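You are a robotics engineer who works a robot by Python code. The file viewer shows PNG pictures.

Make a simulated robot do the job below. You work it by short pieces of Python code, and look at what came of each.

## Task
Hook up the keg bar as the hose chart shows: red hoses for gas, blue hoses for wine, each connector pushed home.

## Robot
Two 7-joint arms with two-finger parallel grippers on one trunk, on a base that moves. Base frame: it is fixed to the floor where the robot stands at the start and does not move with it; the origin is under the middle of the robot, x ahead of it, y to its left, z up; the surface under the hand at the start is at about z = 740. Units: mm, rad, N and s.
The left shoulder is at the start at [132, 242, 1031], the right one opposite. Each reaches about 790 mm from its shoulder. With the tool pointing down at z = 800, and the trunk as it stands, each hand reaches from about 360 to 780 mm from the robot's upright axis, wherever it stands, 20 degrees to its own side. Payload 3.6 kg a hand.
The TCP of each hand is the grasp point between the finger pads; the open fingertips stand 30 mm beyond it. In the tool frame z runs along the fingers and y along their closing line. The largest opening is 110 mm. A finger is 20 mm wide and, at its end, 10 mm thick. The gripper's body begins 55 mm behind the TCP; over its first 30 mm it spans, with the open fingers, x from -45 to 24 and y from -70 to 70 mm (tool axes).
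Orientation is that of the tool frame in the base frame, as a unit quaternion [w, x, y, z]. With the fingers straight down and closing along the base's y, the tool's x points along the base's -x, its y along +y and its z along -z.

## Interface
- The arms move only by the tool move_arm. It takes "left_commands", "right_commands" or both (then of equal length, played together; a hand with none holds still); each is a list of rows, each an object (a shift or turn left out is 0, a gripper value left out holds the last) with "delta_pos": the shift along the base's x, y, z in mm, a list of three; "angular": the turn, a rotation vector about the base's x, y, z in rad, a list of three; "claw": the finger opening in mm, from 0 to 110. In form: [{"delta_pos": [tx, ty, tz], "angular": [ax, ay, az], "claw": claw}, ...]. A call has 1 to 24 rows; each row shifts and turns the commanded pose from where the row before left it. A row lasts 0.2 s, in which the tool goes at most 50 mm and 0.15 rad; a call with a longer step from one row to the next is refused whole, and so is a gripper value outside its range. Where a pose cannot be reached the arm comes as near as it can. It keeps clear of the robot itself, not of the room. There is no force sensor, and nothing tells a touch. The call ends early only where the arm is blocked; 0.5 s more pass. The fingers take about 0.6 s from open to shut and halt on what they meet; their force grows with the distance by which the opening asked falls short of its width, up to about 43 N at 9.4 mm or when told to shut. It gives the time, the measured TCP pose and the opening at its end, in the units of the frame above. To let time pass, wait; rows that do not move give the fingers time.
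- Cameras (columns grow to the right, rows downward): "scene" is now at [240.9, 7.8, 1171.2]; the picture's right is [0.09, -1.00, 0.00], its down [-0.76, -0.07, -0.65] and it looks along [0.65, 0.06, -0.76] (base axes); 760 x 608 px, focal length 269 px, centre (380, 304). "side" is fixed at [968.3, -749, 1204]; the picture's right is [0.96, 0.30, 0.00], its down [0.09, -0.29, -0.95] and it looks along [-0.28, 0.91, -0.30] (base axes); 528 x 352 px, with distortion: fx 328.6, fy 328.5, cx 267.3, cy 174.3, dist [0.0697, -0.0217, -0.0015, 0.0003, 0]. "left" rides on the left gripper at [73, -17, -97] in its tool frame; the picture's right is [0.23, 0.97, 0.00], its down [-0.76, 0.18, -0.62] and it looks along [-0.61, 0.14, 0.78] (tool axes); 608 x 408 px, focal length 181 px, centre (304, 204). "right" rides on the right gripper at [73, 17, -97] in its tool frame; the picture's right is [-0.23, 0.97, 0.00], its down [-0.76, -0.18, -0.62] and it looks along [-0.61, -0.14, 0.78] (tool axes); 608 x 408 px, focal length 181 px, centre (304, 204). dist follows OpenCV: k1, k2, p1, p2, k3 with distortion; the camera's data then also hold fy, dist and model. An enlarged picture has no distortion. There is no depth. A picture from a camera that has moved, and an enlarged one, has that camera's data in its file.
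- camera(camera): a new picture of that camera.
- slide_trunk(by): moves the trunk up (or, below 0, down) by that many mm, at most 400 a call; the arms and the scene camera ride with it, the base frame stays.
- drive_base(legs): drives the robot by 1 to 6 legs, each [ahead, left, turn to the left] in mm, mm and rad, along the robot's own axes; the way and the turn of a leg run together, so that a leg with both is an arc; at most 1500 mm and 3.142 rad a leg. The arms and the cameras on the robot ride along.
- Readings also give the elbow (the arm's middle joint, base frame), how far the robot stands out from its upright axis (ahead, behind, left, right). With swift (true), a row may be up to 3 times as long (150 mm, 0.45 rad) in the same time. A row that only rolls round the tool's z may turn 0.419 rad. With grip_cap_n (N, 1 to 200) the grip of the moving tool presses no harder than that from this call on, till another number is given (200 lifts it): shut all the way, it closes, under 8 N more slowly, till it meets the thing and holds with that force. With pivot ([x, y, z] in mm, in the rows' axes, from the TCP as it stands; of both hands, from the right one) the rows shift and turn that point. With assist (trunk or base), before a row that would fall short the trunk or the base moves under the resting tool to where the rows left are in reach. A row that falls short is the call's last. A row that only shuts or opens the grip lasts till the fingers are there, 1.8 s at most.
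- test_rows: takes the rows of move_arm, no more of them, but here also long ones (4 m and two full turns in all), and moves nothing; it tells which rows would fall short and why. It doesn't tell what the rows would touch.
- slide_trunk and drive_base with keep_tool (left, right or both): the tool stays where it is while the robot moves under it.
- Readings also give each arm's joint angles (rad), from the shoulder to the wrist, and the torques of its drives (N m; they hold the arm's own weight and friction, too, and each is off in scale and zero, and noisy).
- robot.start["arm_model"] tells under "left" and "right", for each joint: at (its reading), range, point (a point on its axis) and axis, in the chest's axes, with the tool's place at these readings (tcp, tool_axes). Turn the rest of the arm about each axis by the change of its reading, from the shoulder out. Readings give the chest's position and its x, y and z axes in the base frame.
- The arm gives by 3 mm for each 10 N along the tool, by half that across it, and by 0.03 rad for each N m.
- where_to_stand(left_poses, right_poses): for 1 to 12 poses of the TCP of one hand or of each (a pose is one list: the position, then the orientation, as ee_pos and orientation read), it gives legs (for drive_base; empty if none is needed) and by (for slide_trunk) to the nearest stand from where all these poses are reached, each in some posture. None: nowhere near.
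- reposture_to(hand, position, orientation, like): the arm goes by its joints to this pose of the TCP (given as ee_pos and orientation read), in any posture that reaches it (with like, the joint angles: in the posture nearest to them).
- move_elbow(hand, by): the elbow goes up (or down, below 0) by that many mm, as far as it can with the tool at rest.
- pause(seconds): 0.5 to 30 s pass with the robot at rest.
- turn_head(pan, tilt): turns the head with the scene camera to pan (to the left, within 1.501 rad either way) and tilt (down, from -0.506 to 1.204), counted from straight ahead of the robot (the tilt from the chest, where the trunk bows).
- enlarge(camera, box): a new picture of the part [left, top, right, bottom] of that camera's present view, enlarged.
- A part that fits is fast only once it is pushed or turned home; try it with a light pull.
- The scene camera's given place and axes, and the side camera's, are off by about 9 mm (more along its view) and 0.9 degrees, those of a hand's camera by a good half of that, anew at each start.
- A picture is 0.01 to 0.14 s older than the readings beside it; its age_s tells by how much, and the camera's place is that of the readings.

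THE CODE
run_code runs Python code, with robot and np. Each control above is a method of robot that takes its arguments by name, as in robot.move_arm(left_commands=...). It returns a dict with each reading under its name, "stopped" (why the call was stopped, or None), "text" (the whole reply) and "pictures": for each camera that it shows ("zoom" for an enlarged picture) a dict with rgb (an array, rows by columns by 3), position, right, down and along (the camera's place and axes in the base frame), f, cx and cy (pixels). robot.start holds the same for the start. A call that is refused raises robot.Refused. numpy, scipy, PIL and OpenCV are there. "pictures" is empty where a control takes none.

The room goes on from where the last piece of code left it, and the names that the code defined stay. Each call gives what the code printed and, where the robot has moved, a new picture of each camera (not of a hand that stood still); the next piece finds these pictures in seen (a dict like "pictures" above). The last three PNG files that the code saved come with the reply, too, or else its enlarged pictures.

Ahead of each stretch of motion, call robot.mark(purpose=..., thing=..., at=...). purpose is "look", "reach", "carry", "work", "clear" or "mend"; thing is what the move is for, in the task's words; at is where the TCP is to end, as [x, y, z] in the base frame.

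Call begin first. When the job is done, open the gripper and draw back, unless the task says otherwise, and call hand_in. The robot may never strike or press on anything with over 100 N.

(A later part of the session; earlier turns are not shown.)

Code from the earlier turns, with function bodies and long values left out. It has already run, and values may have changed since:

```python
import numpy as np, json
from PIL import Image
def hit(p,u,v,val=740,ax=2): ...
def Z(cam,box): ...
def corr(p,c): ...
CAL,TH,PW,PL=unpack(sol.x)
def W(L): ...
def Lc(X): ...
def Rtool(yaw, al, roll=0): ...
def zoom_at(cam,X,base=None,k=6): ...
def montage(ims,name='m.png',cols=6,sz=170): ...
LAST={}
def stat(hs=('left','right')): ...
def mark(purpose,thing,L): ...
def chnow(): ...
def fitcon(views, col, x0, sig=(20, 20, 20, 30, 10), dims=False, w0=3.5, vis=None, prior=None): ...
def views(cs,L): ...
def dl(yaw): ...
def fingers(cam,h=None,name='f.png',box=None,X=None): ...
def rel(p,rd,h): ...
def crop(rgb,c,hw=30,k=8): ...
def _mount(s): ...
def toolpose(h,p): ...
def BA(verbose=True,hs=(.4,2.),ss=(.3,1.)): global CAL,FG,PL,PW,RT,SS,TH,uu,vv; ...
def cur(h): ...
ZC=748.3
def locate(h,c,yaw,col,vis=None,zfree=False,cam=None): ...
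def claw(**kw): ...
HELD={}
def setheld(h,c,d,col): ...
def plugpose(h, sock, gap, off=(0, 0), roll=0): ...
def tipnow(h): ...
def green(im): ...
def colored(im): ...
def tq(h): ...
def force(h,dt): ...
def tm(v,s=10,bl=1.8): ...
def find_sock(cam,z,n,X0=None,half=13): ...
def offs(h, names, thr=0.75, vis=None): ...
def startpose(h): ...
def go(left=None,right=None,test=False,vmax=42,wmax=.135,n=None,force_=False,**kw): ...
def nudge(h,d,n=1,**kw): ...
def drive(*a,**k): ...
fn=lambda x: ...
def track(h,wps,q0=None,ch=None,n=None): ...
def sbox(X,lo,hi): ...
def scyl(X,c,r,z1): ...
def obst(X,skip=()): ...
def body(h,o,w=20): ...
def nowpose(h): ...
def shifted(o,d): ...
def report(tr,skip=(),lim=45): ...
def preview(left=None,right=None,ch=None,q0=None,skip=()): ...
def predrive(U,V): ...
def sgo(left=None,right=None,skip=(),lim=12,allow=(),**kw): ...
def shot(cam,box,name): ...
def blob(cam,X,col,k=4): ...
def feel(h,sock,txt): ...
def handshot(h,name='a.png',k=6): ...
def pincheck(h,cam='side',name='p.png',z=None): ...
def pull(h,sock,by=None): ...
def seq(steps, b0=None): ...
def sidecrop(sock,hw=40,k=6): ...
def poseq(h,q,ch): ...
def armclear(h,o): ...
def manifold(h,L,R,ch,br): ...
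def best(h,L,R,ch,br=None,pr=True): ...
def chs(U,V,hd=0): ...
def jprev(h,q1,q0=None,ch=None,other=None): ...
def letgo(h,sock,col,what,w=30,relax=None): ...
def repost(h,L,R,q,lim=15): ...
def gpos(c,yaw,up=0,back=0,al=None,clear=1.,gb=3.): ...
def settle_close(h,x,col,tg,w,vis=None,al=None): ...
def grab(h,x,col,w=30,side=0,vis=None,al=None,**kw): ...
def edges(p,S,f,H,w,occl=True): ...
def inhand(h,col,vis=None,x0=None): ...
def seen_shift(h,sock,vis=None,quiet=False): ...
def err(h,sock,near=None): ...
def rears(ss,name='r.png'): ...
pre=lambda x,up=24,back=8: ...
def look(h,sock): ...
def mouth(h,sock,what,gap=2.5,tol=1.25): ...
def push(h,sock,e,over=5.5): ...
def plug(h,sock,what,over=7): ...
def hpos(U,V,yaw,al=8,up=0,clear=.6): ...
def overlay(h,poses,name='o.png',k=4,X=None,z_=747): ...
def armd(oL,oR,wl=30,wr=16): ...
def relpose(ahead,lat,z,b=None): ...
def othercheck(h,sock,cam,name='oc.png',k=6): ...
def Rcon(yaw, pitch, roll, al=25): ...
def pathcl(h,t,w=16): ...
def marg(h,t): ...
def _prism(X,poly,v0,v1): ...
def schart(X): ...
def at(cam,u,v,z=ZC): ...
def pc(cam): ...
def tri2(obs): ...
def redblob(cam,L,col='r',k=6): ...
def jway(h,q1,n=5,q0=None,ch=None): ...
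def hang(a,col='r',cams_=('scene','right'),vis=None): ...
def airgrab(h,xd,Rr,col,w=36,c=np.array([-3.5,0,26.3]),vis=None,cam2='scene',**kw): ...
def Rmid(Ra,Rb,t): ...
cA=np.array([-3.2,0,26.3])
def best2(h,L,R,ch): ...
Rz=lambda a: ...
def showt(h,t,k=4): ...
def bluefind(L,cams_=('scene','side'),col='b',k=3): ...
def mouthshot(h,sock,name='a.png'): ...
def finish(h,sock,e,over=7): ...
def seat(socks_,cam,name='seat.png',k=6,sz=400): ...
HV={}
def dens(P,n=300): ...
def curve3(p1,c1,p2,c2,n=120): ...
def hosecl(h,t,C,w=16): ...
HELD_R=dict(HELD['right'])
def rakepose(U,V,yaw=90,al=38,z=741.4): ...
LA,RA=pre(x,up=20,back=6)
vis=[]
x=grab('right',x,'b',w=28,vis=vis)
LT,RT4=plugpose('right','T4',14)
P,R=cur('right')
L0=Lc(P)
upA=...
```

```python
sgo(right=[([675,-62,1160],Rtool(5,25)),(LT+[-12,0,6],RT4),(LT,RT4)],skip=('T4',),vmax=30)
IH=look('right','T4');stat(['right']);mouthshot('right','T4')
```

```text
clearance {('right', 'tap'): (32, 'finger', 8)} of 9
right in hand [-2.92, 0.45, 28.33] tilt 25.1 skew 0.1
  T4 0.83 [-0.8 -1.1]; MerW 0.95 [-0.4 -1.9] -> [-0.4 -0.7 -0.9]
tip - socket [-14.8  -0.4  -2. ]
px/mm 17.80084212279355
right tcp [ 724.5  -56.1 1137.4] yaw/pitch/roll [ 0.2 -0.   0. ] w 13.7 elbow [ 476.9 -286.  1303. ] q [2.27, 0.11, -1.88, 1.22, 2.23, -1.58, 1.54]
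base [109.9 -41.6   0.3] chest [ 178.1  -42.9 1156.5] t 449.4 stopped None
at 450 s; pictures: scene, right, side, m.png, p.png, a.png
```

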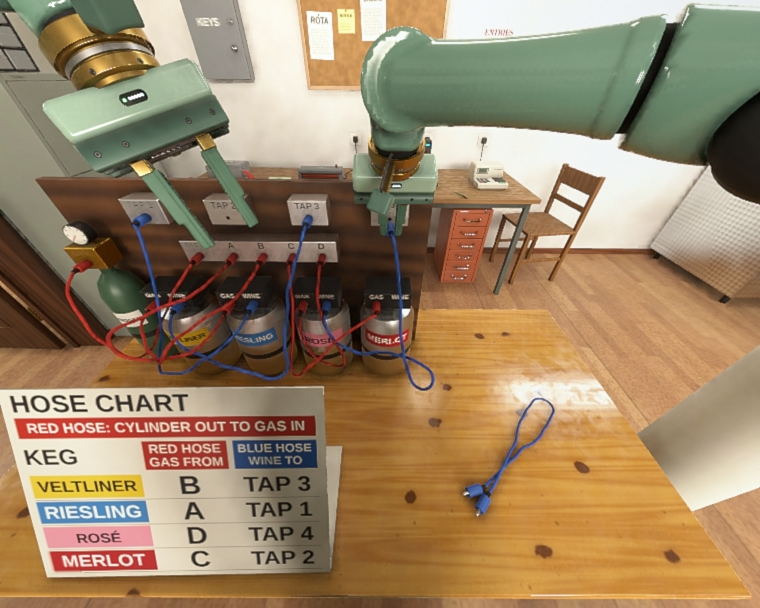

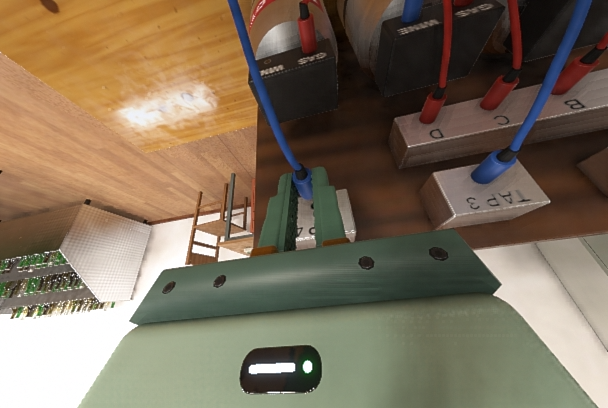

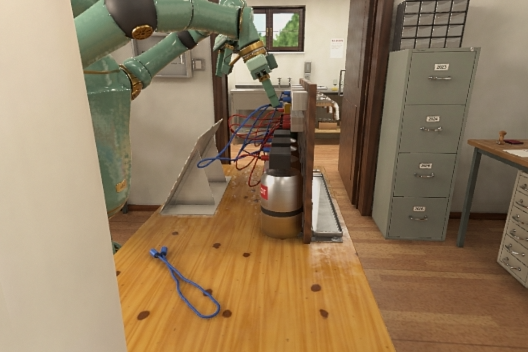

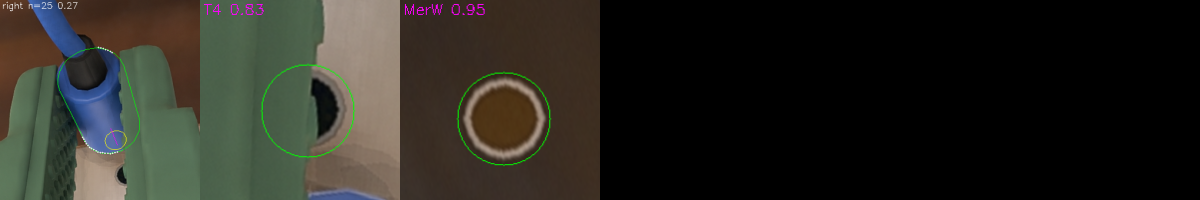

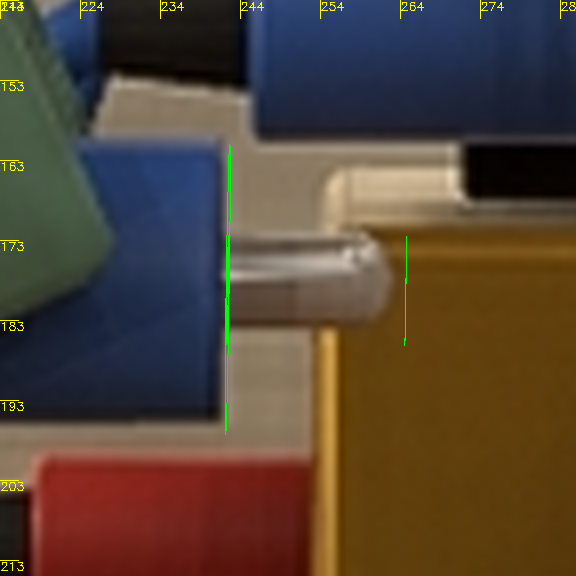

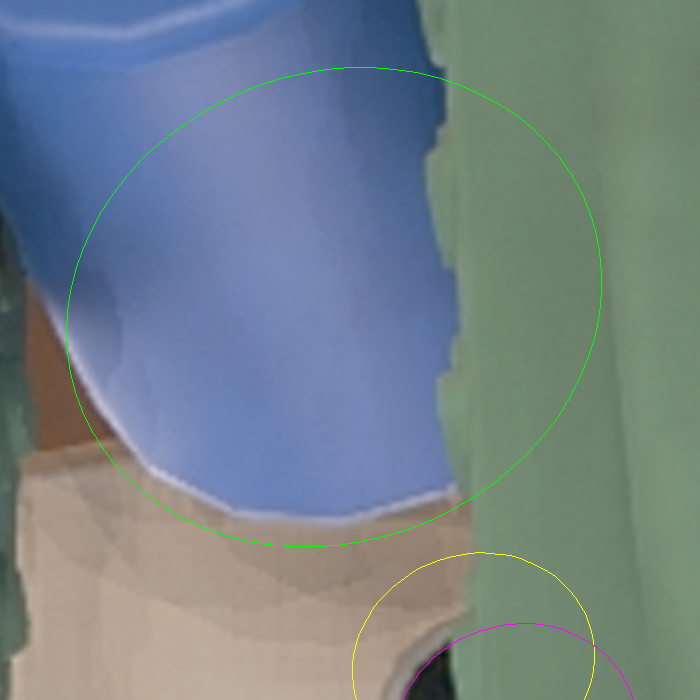

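```python
H=HELD['right'];H['c']=H['c']-.8*H['d']+.4*np.array([np.sin(np.radians(25)),0,np.cos(np.radians(25))])
mark('work','blue hose into TAP 4',plugpose('right','T4',-10)[0])
L,R=plugpose('right','T4',3.5,off=(.2,.5));go(right=[(L,R)],vmax=9);e=err('right','T4');mouthshot('right','T4');pincheck('right')
```

```text
T4 0.93 [-0.6  0. ]; MerW 0.93 [0.  0.5] -> [ 0.1 -0.5 -0.1]
right T4 tip - socket [-4.3  1.2 -0.4]
px/mm 17.793636895480123
at 451 s; pictures: scene, right, side, a.png, p.png
```

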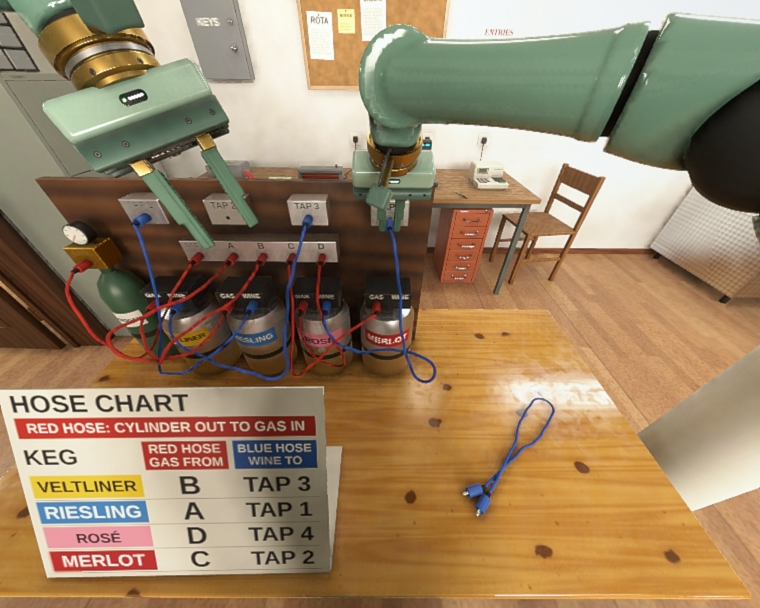

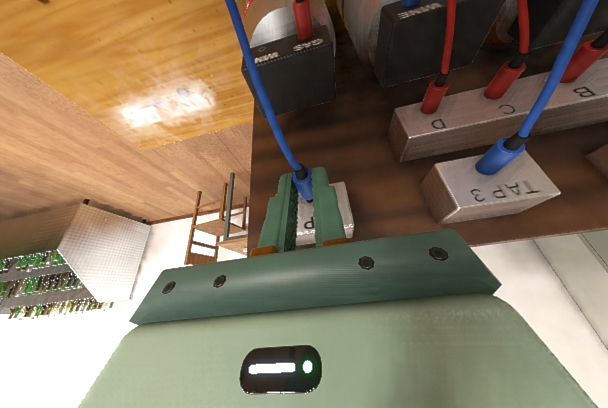

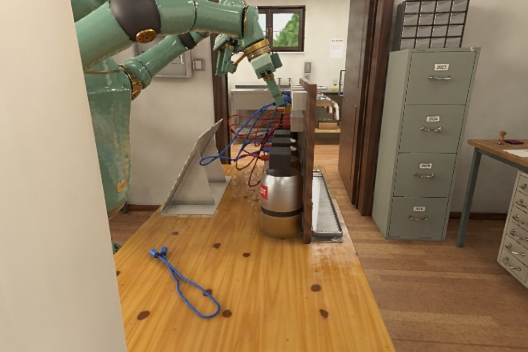

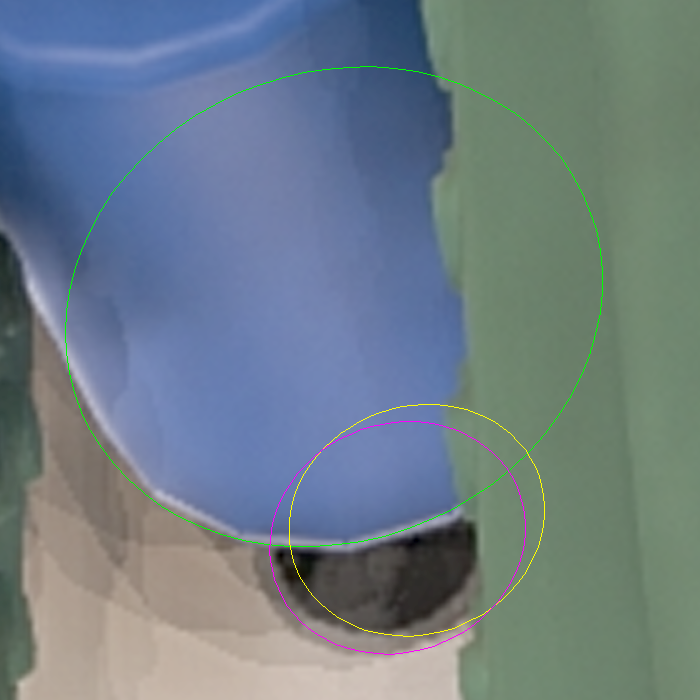

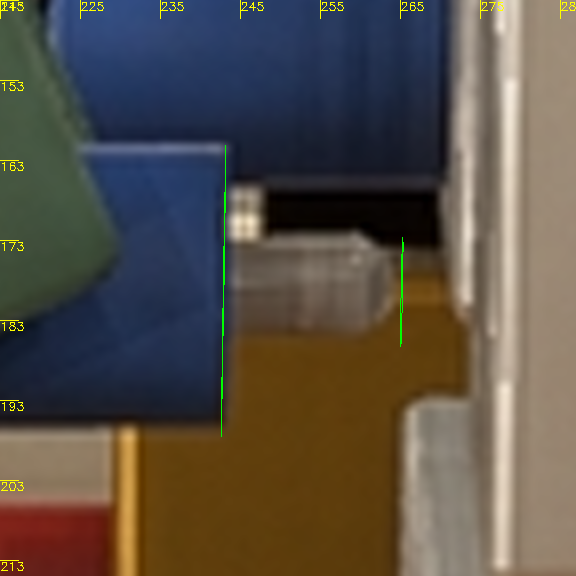

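```python
d,F=finish('right','T4',[-4.2,1.8,-.3],over=7.5)
```

```text
push tip [ 9.8 -0.6  0.1] force [13.8  2.3  3.8]
at 452 s; pictures: scene, right, side, a.png
```

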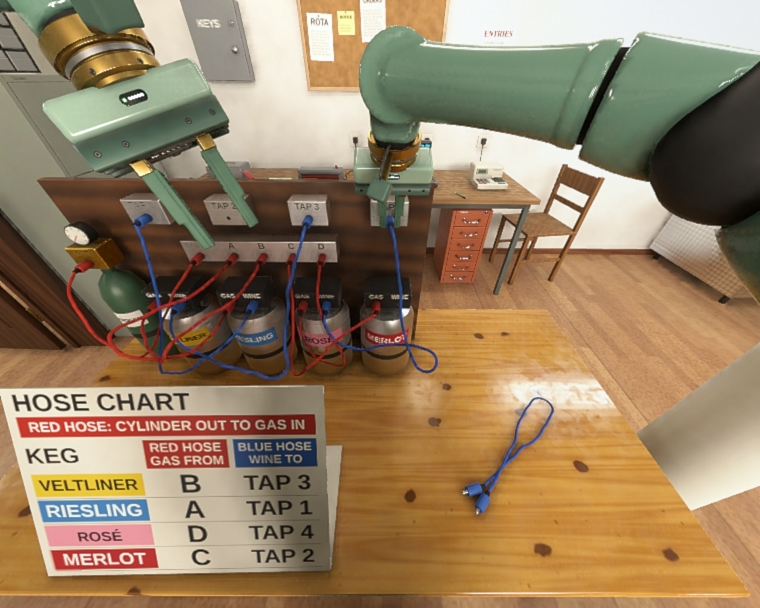

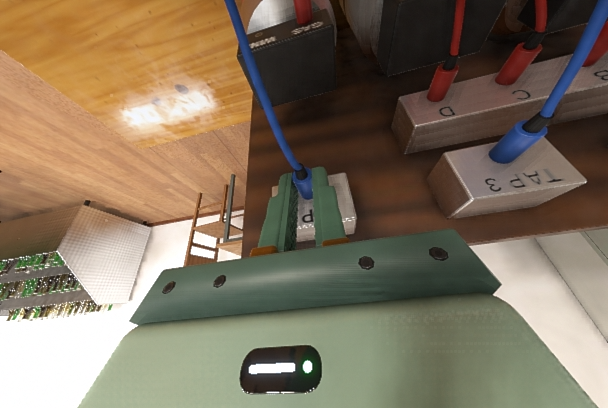

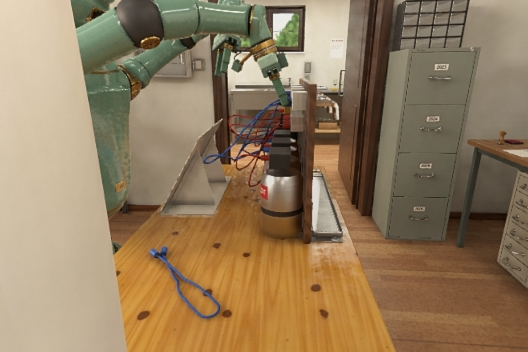

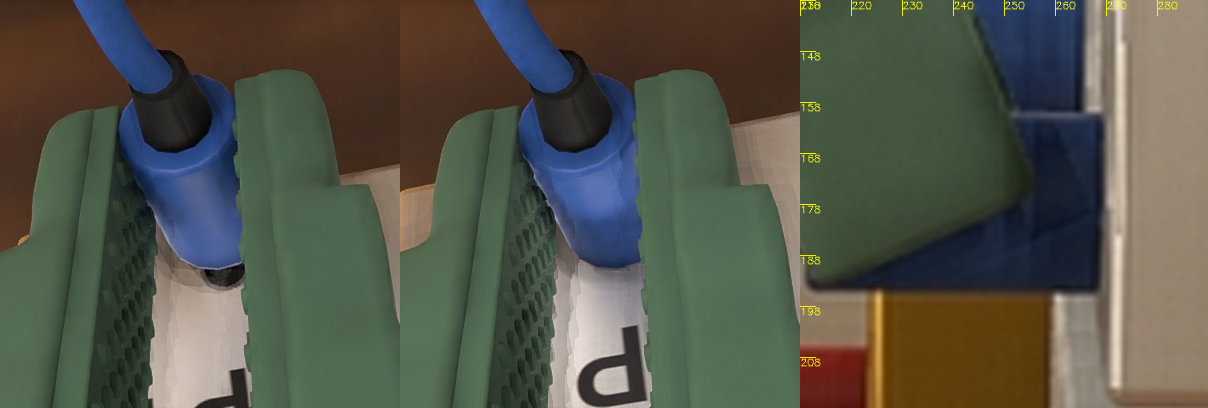

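```python
vis=[]
xC1=fitcon(views(['scene','side'],[450,-213,ZC]),'b',[450,-213,ZC,103,0],vis=vis,w0=2.5);xC2=fitcon(views(['scene','side'],[428,-222,ZC]),'b',[428,-222,ZC,135,0],vis=vis,w0=2.5);print(xC1,xC2);montage(vis,cols=4,sz=280)
Image.fromarray(zoom_at('scene',W([465,-255,745]),k=6)['rgb']).save('c.png');Image.fromarray(zoom_at('side',W([465,-255,745]),k=6)['rgb']).save('s.png')
```

```text
[ 448.  -210.3  748.6  104.3   -0.7] [ 427.9 -220.5  748.5  136.1    1. ]
at 452 s; pictures: m.png, c.png, s.png
```

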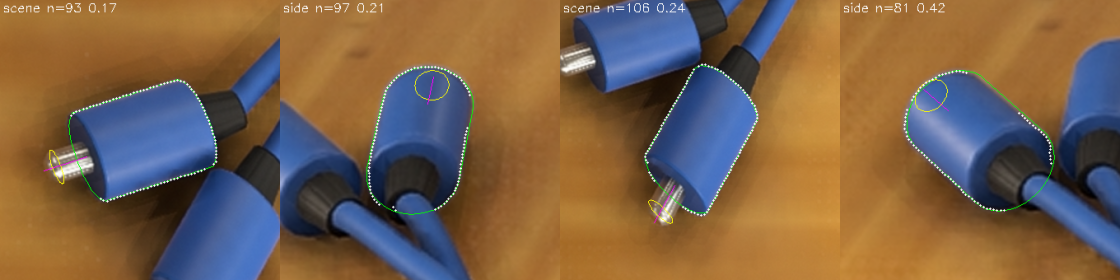

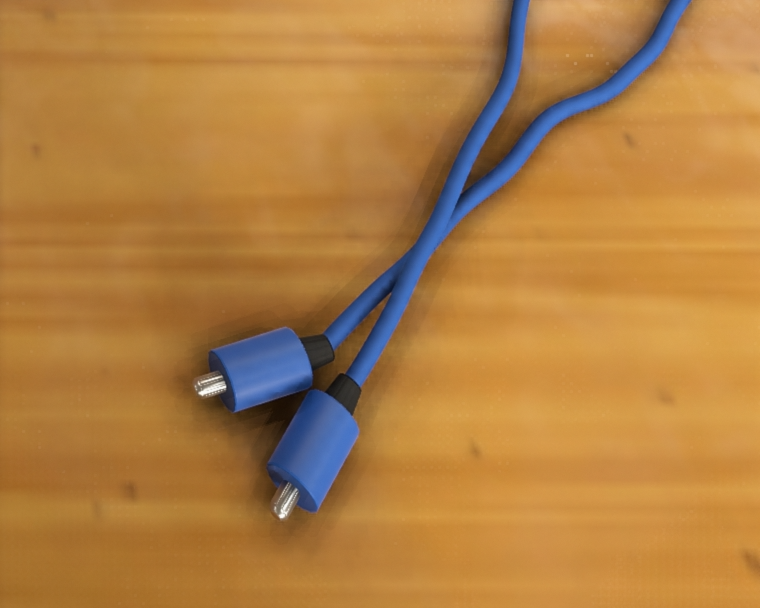

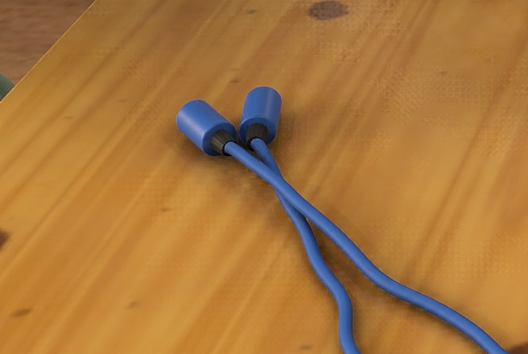

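```python
L0=letgo('right','T4','b','blue hose in TAP 4',w=30)
mark('reach','blue hose for MERLOT wine',gpos(xC2,xC2[3]))
sgo(right=[(L0+[-22,0,48],None),([650,-130,1195],Rtool(25,25),20),([540,-240,1130],Rtool(70,25),20)],skip=('T4',));stat(['right'])
rears(['T4'])
for nm,cam,box in(('sc','scene',[290,200,490,400]),('sd','side',[190,85,310,200])):
    z=Z(cam,box);HV[nm]=(corr(z,CAL[cam]),z['rgb'])
Image.fromarray(HV['sc'][1]).save('h1.png');Image.fromarray(HV['sd'][1]).save('h2.png')
```

```text
clearance {('right', 'tap'): (13, 'finger', 0)} of 21
right tcp [ 540.3 -239.5 1131.2] yaw/pitch/roll [70.1  0.4 -0.1] w 20.6 elbow [ 357.1 -545.5 1220.5] q [2.12, 1.09, -1.48, 2.1, 2.51, -1.68, 0.37]
base [109.9 -41.5   0.3] chest [ 178.1  -42.6 1155.8] t 455.8 stopped None
at 456 s; pictures: scene, right, side, r.png, h1.png, h2.png
```

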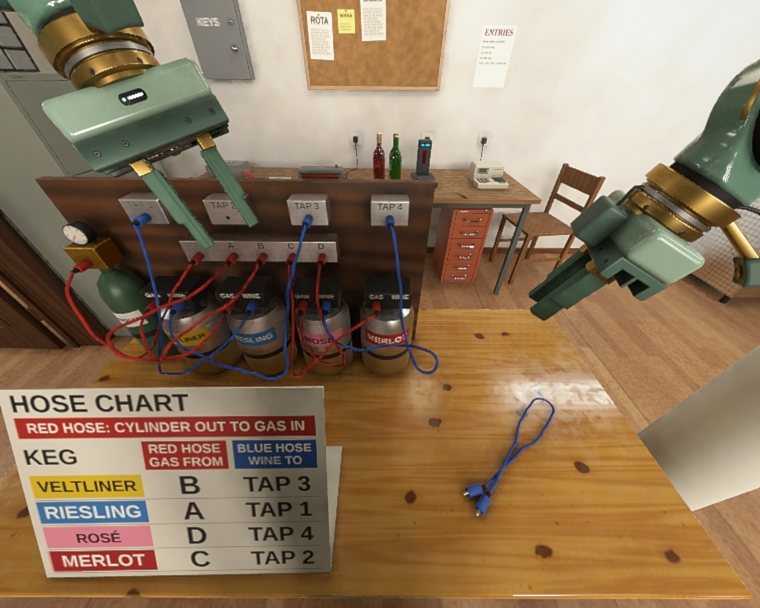

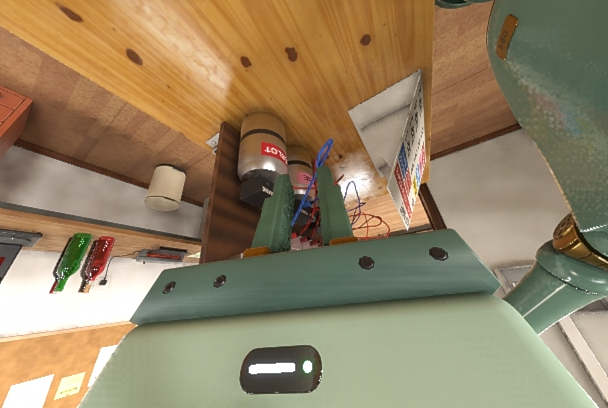

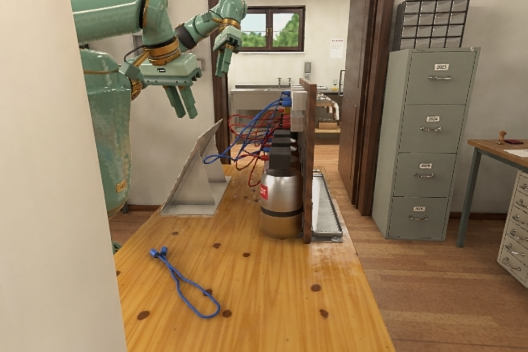

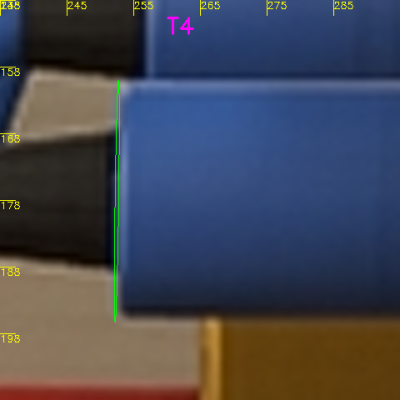

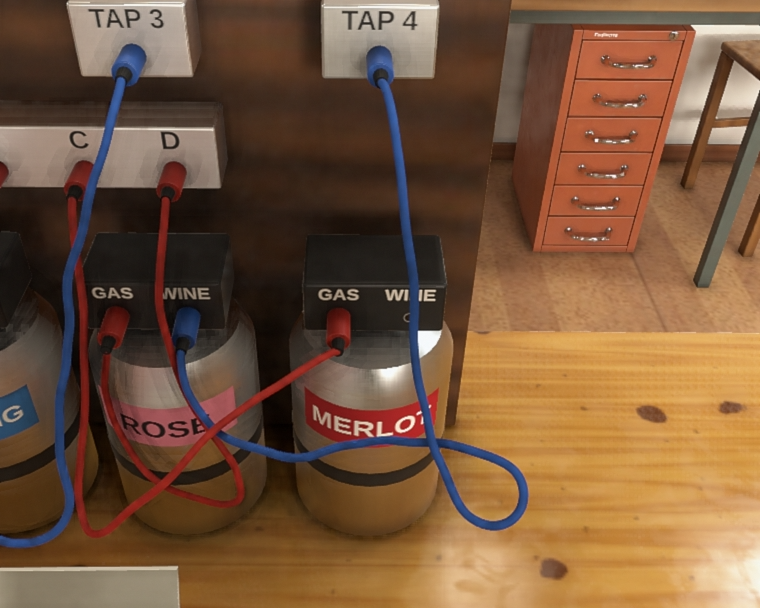

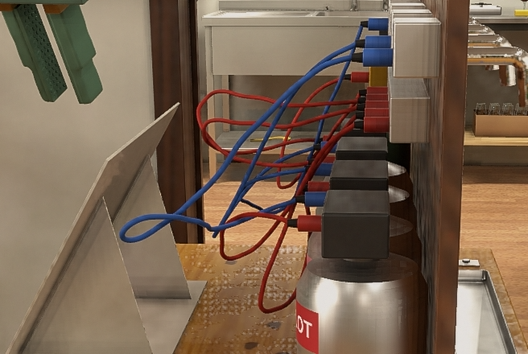

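```python
cT4=curve3(HV['sc'][0],[(383,82),(394,120),(402,180),(410,250),(414,310),(417,370),(426,420),(438,460),(455,500),(475,522),(498,526),(517,513),(524,490),(515,468),(490,455),(450,443),(400,440),(350,445),(305,457),(270,452),(230,438),(200,415),(185,385),(181,350)],
  HV['sd'][0],[(352,57),(325,64),(298,83),(272,110),(245,137),(222,168),(200,192),(175,212),(150,232),(133,240),(124,237),(124,229),(135,219),(155,216),(185,220),(215,229),(232,224),(247,217),(268,210),(292,201)])
print(cT4.round().tolist())
```

```text
miss 0.9 len 543.0
[[742.0, -56.0, 1117.0], [719.0, -60.0, 1110.0], [699.0, -64.0, 1097.0], [682.0, -67.0, 1081.0], [665.0, -70.0, 1064.0], [648.0, -72.0, 1047.0], [633.0, -73.0, 1028.0], [617.0, -75.0, 1010.0], [600.0, -79.0, 993.0], [582.0, -85.0, 979.0], [564.0, -94.0, 966.0], [548.0, -110.0, 964.0], [552.0, -125.0, 980.0], [571.0, -117.0, 985.0], [586.0, -98.0, 980.0], [597.0, -79.0, 972.0], [603.0, -57.0, 963.0], [606.0, -34.0, 955.0], [605.0, -11.0, 949.0], [612.0, 11.0, 944.0], [623.0, 32.0, 943.0], [638.0, 51.0, 946.0], [658.0, 64.0, 950.0], [679.0, 69.0, 959.0]]
at 456 s; pictures: none, as the robot has not moved
```

```python
ch=chnow();HELD['right']=dict(HELD_R);HELD['left']=dict(HELD_R)
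for roll in(35,50,65,80):
    L,R=plugpose('right','MerW',14,roll=roll);r=best2('right',L,R,ch)
    if r is None: r=(0,best('right',L,R,ch).round(2).tolist())
    t=track('right',[(L+[24,0,0],R)],np.array(r[1]),ch);print(roll,L,r,hosecl('right',t,cT4),pathcl('right',t))
print('T2',best2('left',*plugpose('left','T2',-10),ch))
HELD.clear()
out=[]
for Cc in([480,-280,960],[450,-260,940],[500,-270,1020],[520,-300,980],[470,-240,1000]):
    for ph in(-95,-110,-120):
        Rr=Rcon(ph+180,-90,0);L=np.array(Cc)-Lc(Rr@cA);r=best2('left',L,Rr,ch)
        if r:
            t=track('left',[(L-dl(ph)*65+[0,0,35],Rr)],np.array(r[1]),ch);out.append((r,Cc,ph,hosecl('left',t,cT4,38)[0],pathcl('left',t,38),marg('left',t)))
for o in sorted(out,key=lambda o:-min(o[0][0],o[3]/50))[:8]: print(o)
```

```text
35 [666.4 -94.1 981.1] (1.13, [1.64, 0.67, -1.54, 1.89, 1.47, -1.03, 1.74], 96, 'keg', np.float64(0.62), array([ 461., -454., 1126.])) (-2, 0, 'body', array([ 664.,  -70., 1064.])) (7, 'keg')
50 [666.4 -99.3 976.5] (1.13, [1.39, 0.76, -1.32, 1.9, 1.43, -0.82, 1.57], 98, 'keg', np.float64(0.61), array([ 433., -476., 1072.])) (15, 1, 'body', array([ 652.,  -71., 1051.])) (7, 'keg')
65 [ 666.4 -103.1  970.6] (np.float64(1.11), [1.13, 0.78, -1.12, 1.87, 1.53, -0.6, 1.29], 102, 'keg', np.float64(0.4), array([ 403., -483., 1023.])) (15, 0, 'cam', array([ 556., -123.,  981.])) (7, 'keg')
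80 [ 666.4 -105.2  964. ] (np.float64(0.89), [1.84, 0.72, -2.24, 1.8, -1.61, -0.52, -1.43], 108, 'keg', np.float64(0.32), array([ 450., -470., 1159.])) (12, 0, 'cam', array([ 552., -125.,  979.])) (7, 'keg')
T2 (np.float64(0.38), [1.51, 0.44, -0.48, 1.36, 2.7, 2.73, 2.33], 54, 'chart', np.float64(0.13), array([ 481.,  321., 1110.]))
((np.float64(1.11), [1.73, 0.07, -1.67, 1.55, -0.9, 0.64, -1.14], 88, 'chart', np.float64(0.44), array([ 509.,  195., 1143.])), [500, -270, 1020], -110, 45, (93, 'chart'), (np.float64(0.52), 2))
((np.float64(0.8), [1.6, 0.13, -1.54, 1.77, -1.8, 0.56, -0.2], 51, 'chart', np.float64(0.36), array([ 505.,  213., 1106.])), [500, -270, 1020], -95, 55, (57, 'chart'), (np.float64(0.58), 4))
((np.float64(1.11), [1.76, -0.0, -1.71, 1.36, -0.7, 0.89, -1.53], 96, 'chart', np.float64(0.4), array([ 508.,  171., 1151.])), [500, -270, 1020], -120, 39, (70, 'plugs'), (np.float64(0.44), 2))
((np.float64(0.92), [1.69, 0.18, -1.69, 1.75, -1.02, 0.54, -1.01], 63, 'chart', np.float64(0.34), array([ 507.,  229., 1130.])), [470, -240, 1000], -110, 34, (70, 'chart'), (np.float64(0.63), 2))
((np.float64(1.11), [2.03, 0.0, -2.1, 1.58, 0.09, 0.71, -2.03], 99, 'chart', np.float64(0.41), array([ 499.,  177., 1227.])), [470, -240, 1000], -120, 34, (86, 'chart'), (np.float64(0.43), 3))
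((np.float64(0.65), [1.58, 0.03, -1.63, 1.58, -1.6, 0.44, -0.39], 42, 'chart', np.float64(0.24), array([ 504.,  181., 1098.])), [520, -300, 980], -95, 34, (49, 'chart'), (np.float64(0.48), 2))
((np.float64(0.74), [1.6, 0.23, -1.62, 1.95, -2.01, 0.48, 0.04], 48, 'chart', np.float64(0.28), array([ 503.,  243., 1106.])), [470, -240, 1000], -95, 27, (55, 'chart'), (np.float64(0.41), 4))
((np.float64(0.96), [1.65, -0.05, -1.7, 1.33, -0.82, 0.68, -1.33], 62, 'chart', np.float64(0.35), array([ 504.,  157., 1118.])), [520, -300, 980], -110, 25, (69, 'chart'), (np.float64(0.4), 2))
at 456 s; pictures: none, as the robot has not moved
```

```python
xC2[2]=ZC;LC,RC=pre(xC2,up=24,back=-14)
print(best2('right',[528,-277,1598],Rcon(15,55,0),ch))
sgo(right=[([470,-235,980],Rtool(110,25)),(LC+[6,-6,45],RC),(LC,RC)],wmax=.145);stat(['right'])
vis=[];x=locate('right',xC2[:3],xC2[3],'b',vis);print(x)
overlay('right',[(gpos(x,x[3],back=-23),Rtool(x[3],25),19),(gpos(x,x[3]),Rtool(x[3],25),19)],X=x[:3])
```

```text
(np.float64(1.12), [2.51, 0.53, -0.65, 1.36, 1.95, -2.28, 1.31], 191, 'pillar', np.float64(0.46), array([ 385., -425., 1362.]))
clearance {('right', 'table'): (27, 'finger', 19)} of 20
right tcp [ 427.5 -221.9  798.3] yaw/pitch/roll [136.   -0.2  -0. ] w 20.6 elbow [ 373.9 -525.3 1062.3] q [1.26, 0.98, -1.68, 2.14, 1.87, -1.35, -0.9]
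base [109.9 -41.5   0.3] chest [ 177.5  -42.7 1158. ] t 458.4 stopped None
[ 428.3 -220.9  748.3  136.3    0. ]
at 458 s; pictures: scene, right, side, o.png
```

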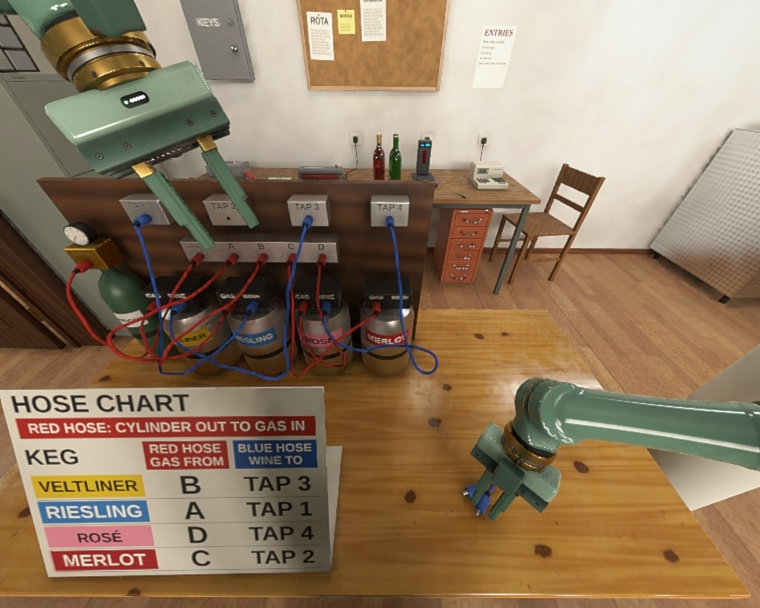

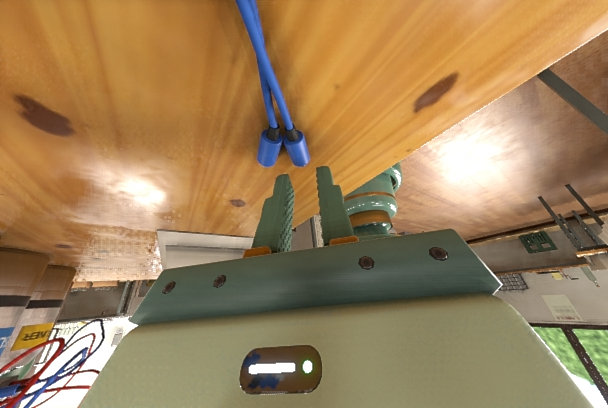

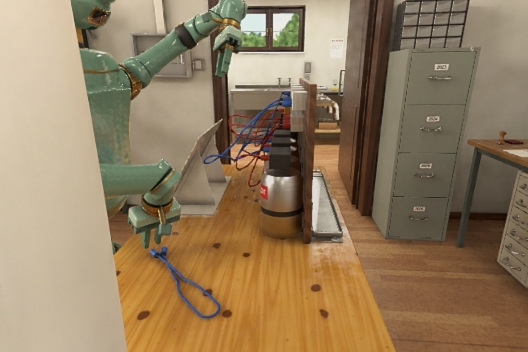

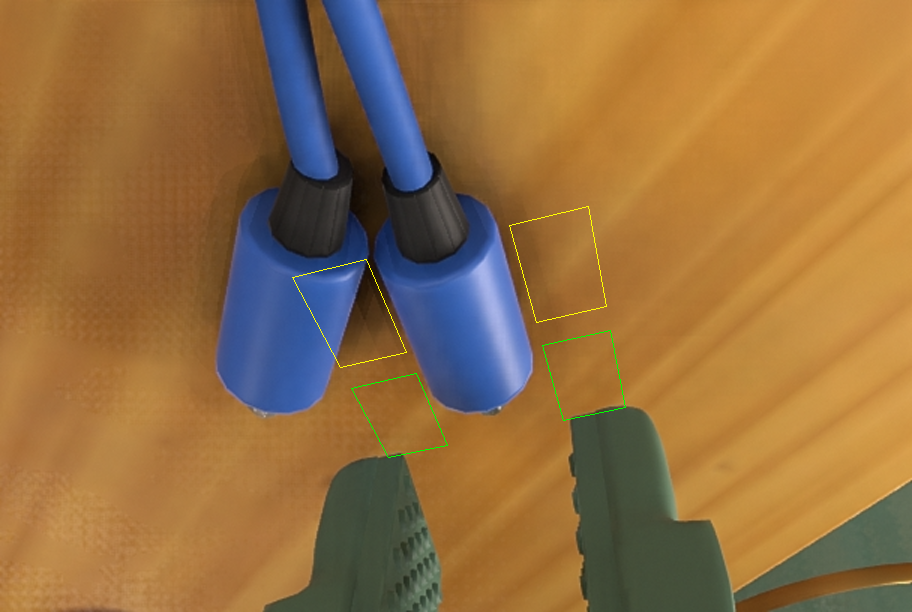

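```python
RC=Rtool(x[3],25)
sgo(right=[(gpos(x,x[3],back=-22,up=8),RC),(gpos(x,x[3],back=-21,up=.5),RC),(gpos(x,x[3],back=0,up=.5),RC)],vmax=9)
vis=[];x2=locate('right',x[:3],x[3],'b',vis);print(x2);P,R=cur('right');print(R.T@(W(x2[:3])-P))
overlay('right',[(gpos(x2,x2[3]),Rtool(x2[3],25),19)],X=x[:3]);montage(vis,cols=3,sz=300)
```

```text
clearance {('right', 'table'): (3, 'finger', 1)} of 3
[ 426.6 -219.4  748.3  136.4    0. ]
[-2.7 -0.  28.7]
at 461 s; pictures: scene, right, side, o.png, m.png
```

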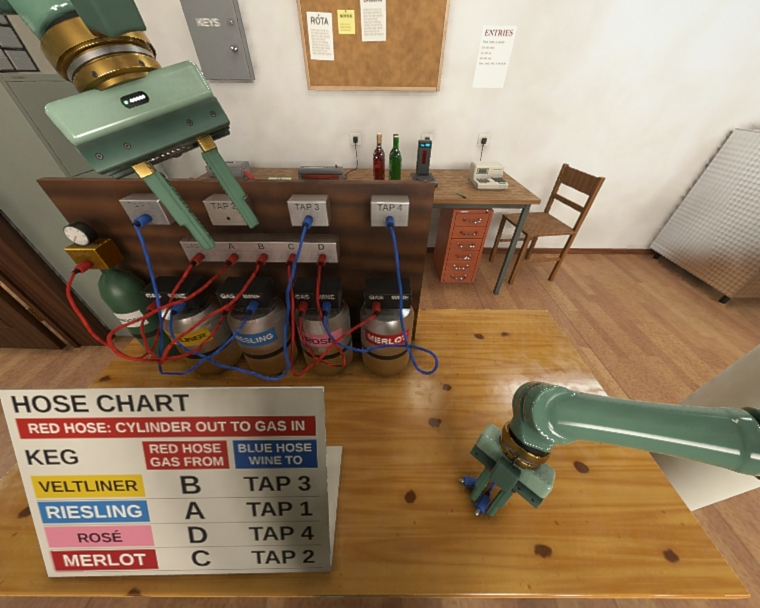

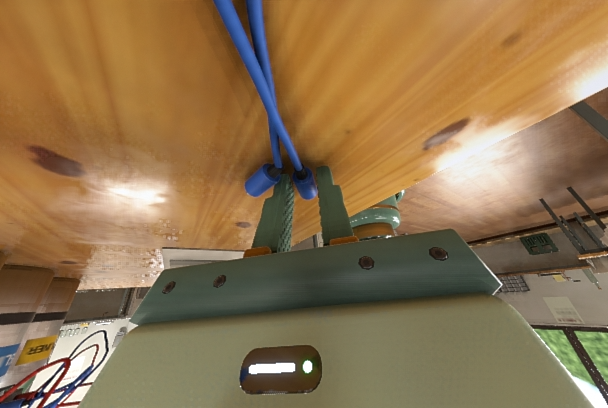

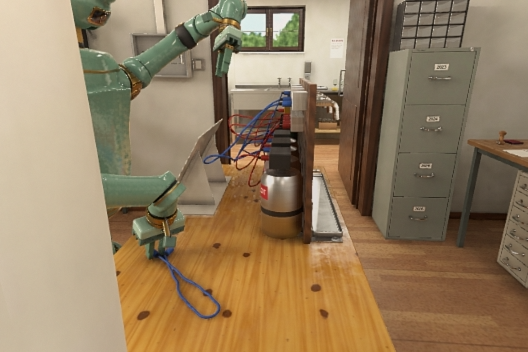

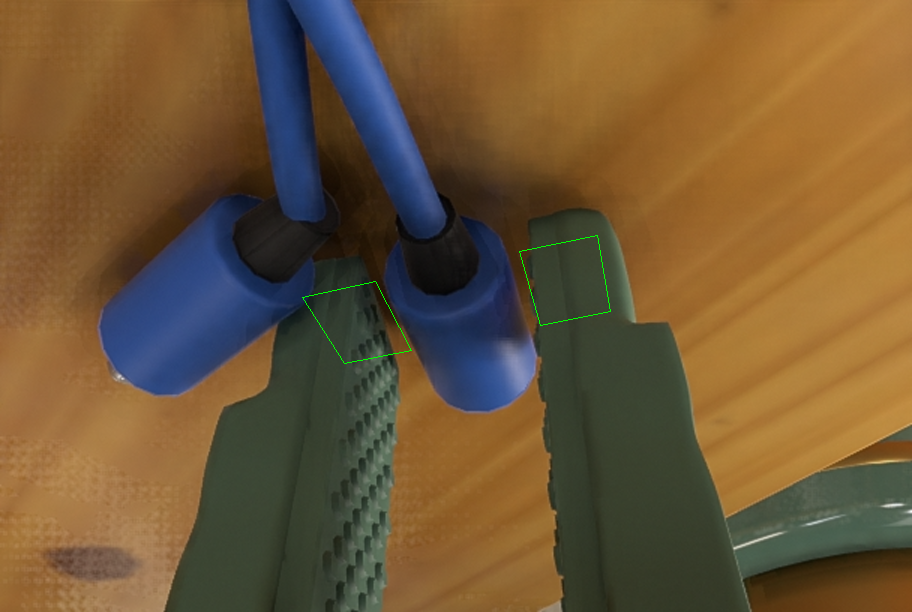

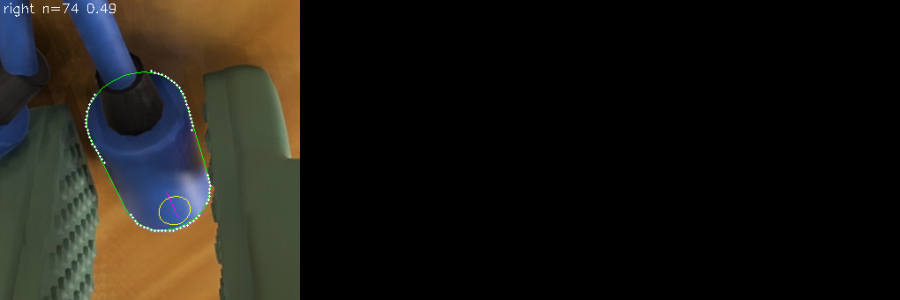

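```python
vis=[];settle_close('right',x2,'b',gpos(x2,x2[3]),20,vis);montage(vis,cols=3,sz=300)
P,R=cur('right');L0=Lc(P)
up1=[(L0+[8,-8,70],None),([490,-255,1000],Rcon(125,0,0)),([520,-265,1130],Rcon(75,8,0)),([525,-268,1250],Rcon(25,30,0))]
up2=[([526,-272,1355],Rcon(18,42,0))];up3=[([528,-275,1596],Rcon(15,52,0))]
seq([dict(right=up1),dict(right=up2),dict(right=up3)])
```

```text
landed off: along -0.2 right -0.1 up 0.5
right in hand [-2.92, 0.26, 28.72] tilt 23.7 skew 0.0
width 14.1 expected [-3.   0.  28.6] front clearance 6.0 axis z 748.2
0 right ok [2.39, 1.28, -1.36, 2.37, 2.1, -1.53, 1.25] elbow [ 289. -575. 1229.] margin 0.14 j 4 |q6| 1.36
  clearance {('right', 'table'): (22, 'finger', 0)} of 38
1 right ok [2.55, 1.16, -1.3, 2.21, 2.07, -1.64, 1.39] elbow [ 298. -559. 1268.] margin 0.17 j 4 |q6| 1.55
  clearance {} of 6
2 right ok [2.82, 0.69, -1.23, 1.33, 2.13, -1.87, 1.14] elbow [ 315. -460. 1386.] margin 0.15 j 1 |q6| 1.66
  clearance {} of 13
at 461 s; pictures: scene, right, side, m.png
```

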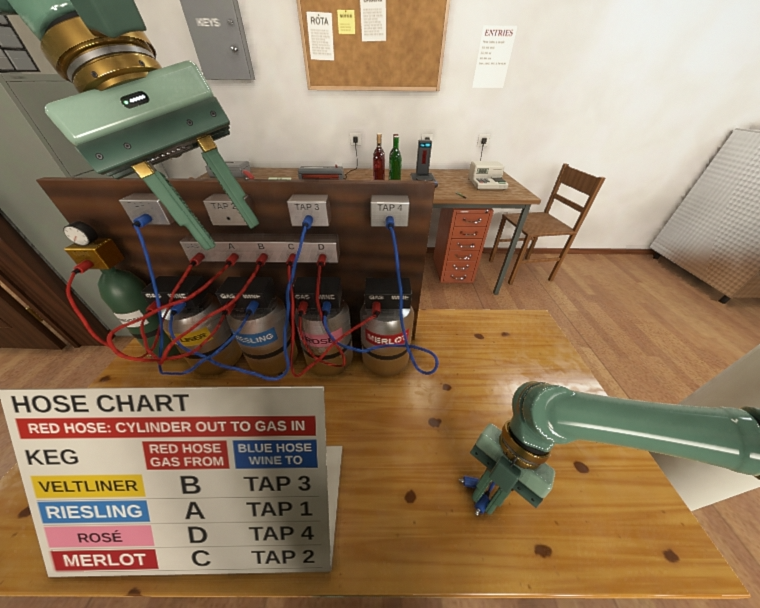

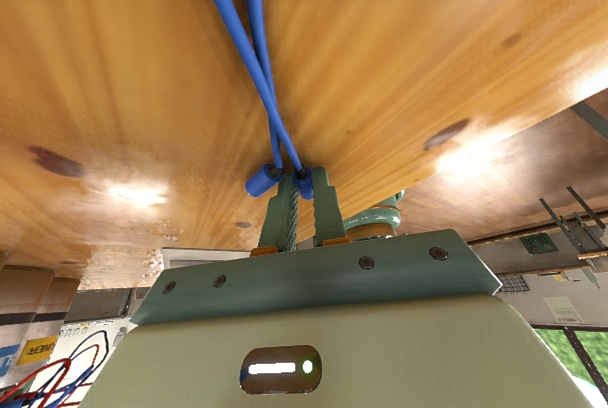

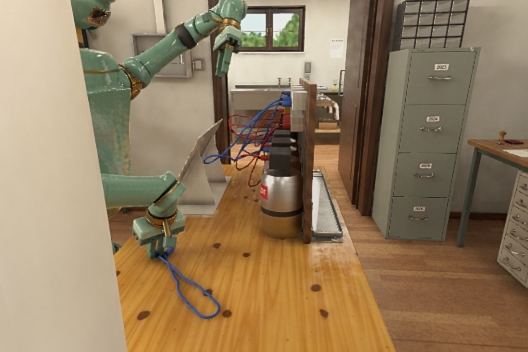

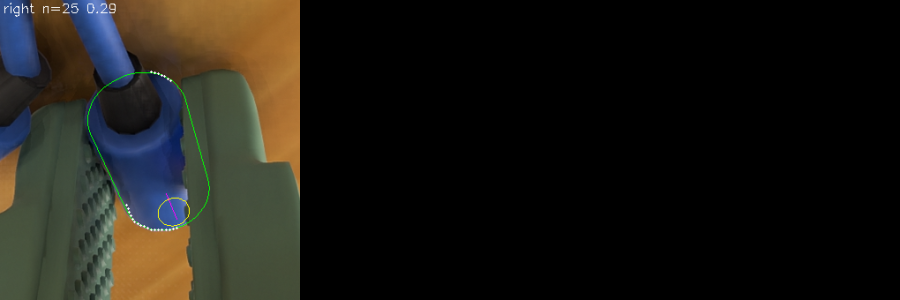

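```python
mark('carry','blue hose for MERLOT wine',up3[-1][0])
sgo(right=up1,wmax=.145);sgo(right=up2,vmax=14);sgo(right=up3,vmax=32);stat(['right'])
```

```text
clearance {('right', 'table'): (22, 'finger', 0)} of 38
clearance {} of 6
clearance {} of 13
right tcp [ 528.  -274.2 1596.5] yaw/pitch/roll [15.3 51.7 -0.1] w 14.1 elbow [ 338.1 -453.  1384.2] q [2.72, 0.64, -1.05, 1.32, 2.09, -2.0, 1.19]
base [109.9 -41.5   0.3] chest [ 177.5  -42.3 1158.3] t 472.8 stopped None
at 474 s; pictures: scene, right, side
```

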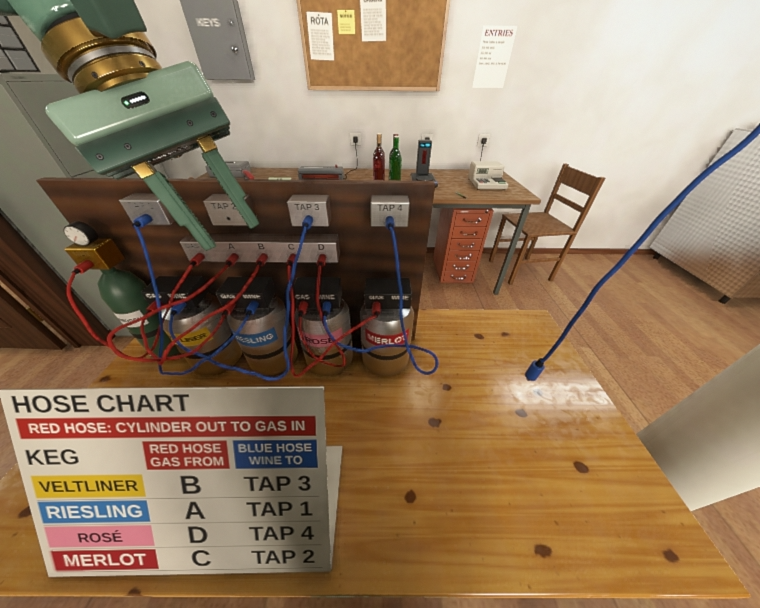

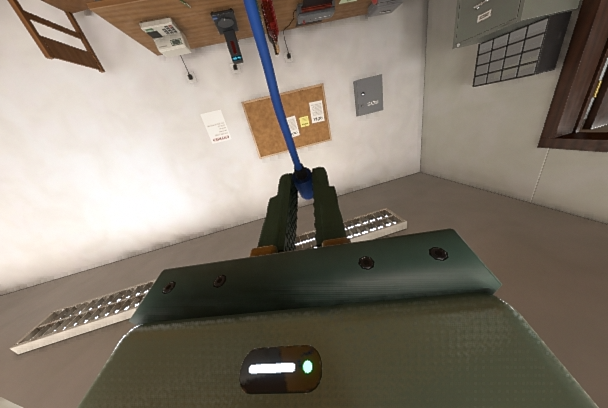

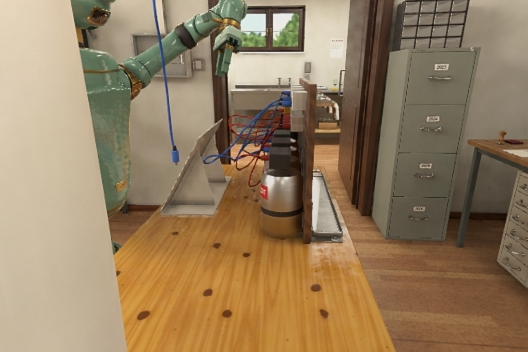

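```python
ch=chnow();phL=-112;Ra_=Rcon(phL+180,-90,0);Cc=np.array([503,-265,1012.]);Lga=Cc-Lc(Ra_@cA);Lpa=Lga-dl(phL)*75+[0,0,42]
r1=best2('left',Lga,Ra_,ch);print(r1)
qp=track('left',[(Lpa,Ra_)],np.array(r1[1]),ch)[-1]['q'];print(qp.round(2).tolist())
q0=np.array(LAST['left_joint angles']);t=[poseq('left',q0+(qp-q0)*s,ch) for s in np.linspace(0,1,25)];hc=hosecl('left',t,cT4,38);print(hc);assert hc[0]>20
mark('reach','blue hose for TAP 2',Lga)
repost('left',Lpa,Ra_,qp);stat(['left'])
for i in range(3):
    p,u,v,z=redblob('scene',Cc,'b',3);print(Lc(hit(p,u,v,1012)))
```

```text
(np.float64(1.11), [1.83, 0.05, -1.83, 1.51, -0.5, 0.61, -1.46], 97, 'chart', np.float64(0.41), array([ 508.,  189., 1174.]))
[1.91, 0.25, -1.8, 1.59, -0.51, 0.77, -1.51]
(27, 22, 'body', array([ 671.,  -69., 1070.]))
tcp path [[560.0, 131.0, 1217.0], [572.0, 81.0, 1188.0], [576.0, 28.0, 1159.0], [574.0, -25.0, 1132.0], [567.0, -77.0, 1108.0], [555.0, -127.0, 1086.0], [540.0, -175.0, 1068.0]]
clearance {} of 25
left tcp [ 539.1 -173.9 1067.9] yaw/pitch/roll [-177.4  -89.8    0.2] w 37.0 elbow [ 500.7  251.5 1191.4] q [1.89, 0.26, -1.76, 1.6, -0.57, 0.79, -1.47]
base [109.9 -41.5   0.3] chest [ 178.5  -43.5 1155.9] t 476.8 stopped None
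[ 509.9 -269.  1012. ]
[ 510. -269. 1012.]
[ 510.  -269.1 1012. ]
at 477 s; pictures: scene, left, side, 2250_zoom.png, 2252_zoom.png, 2254_zoom.png
```

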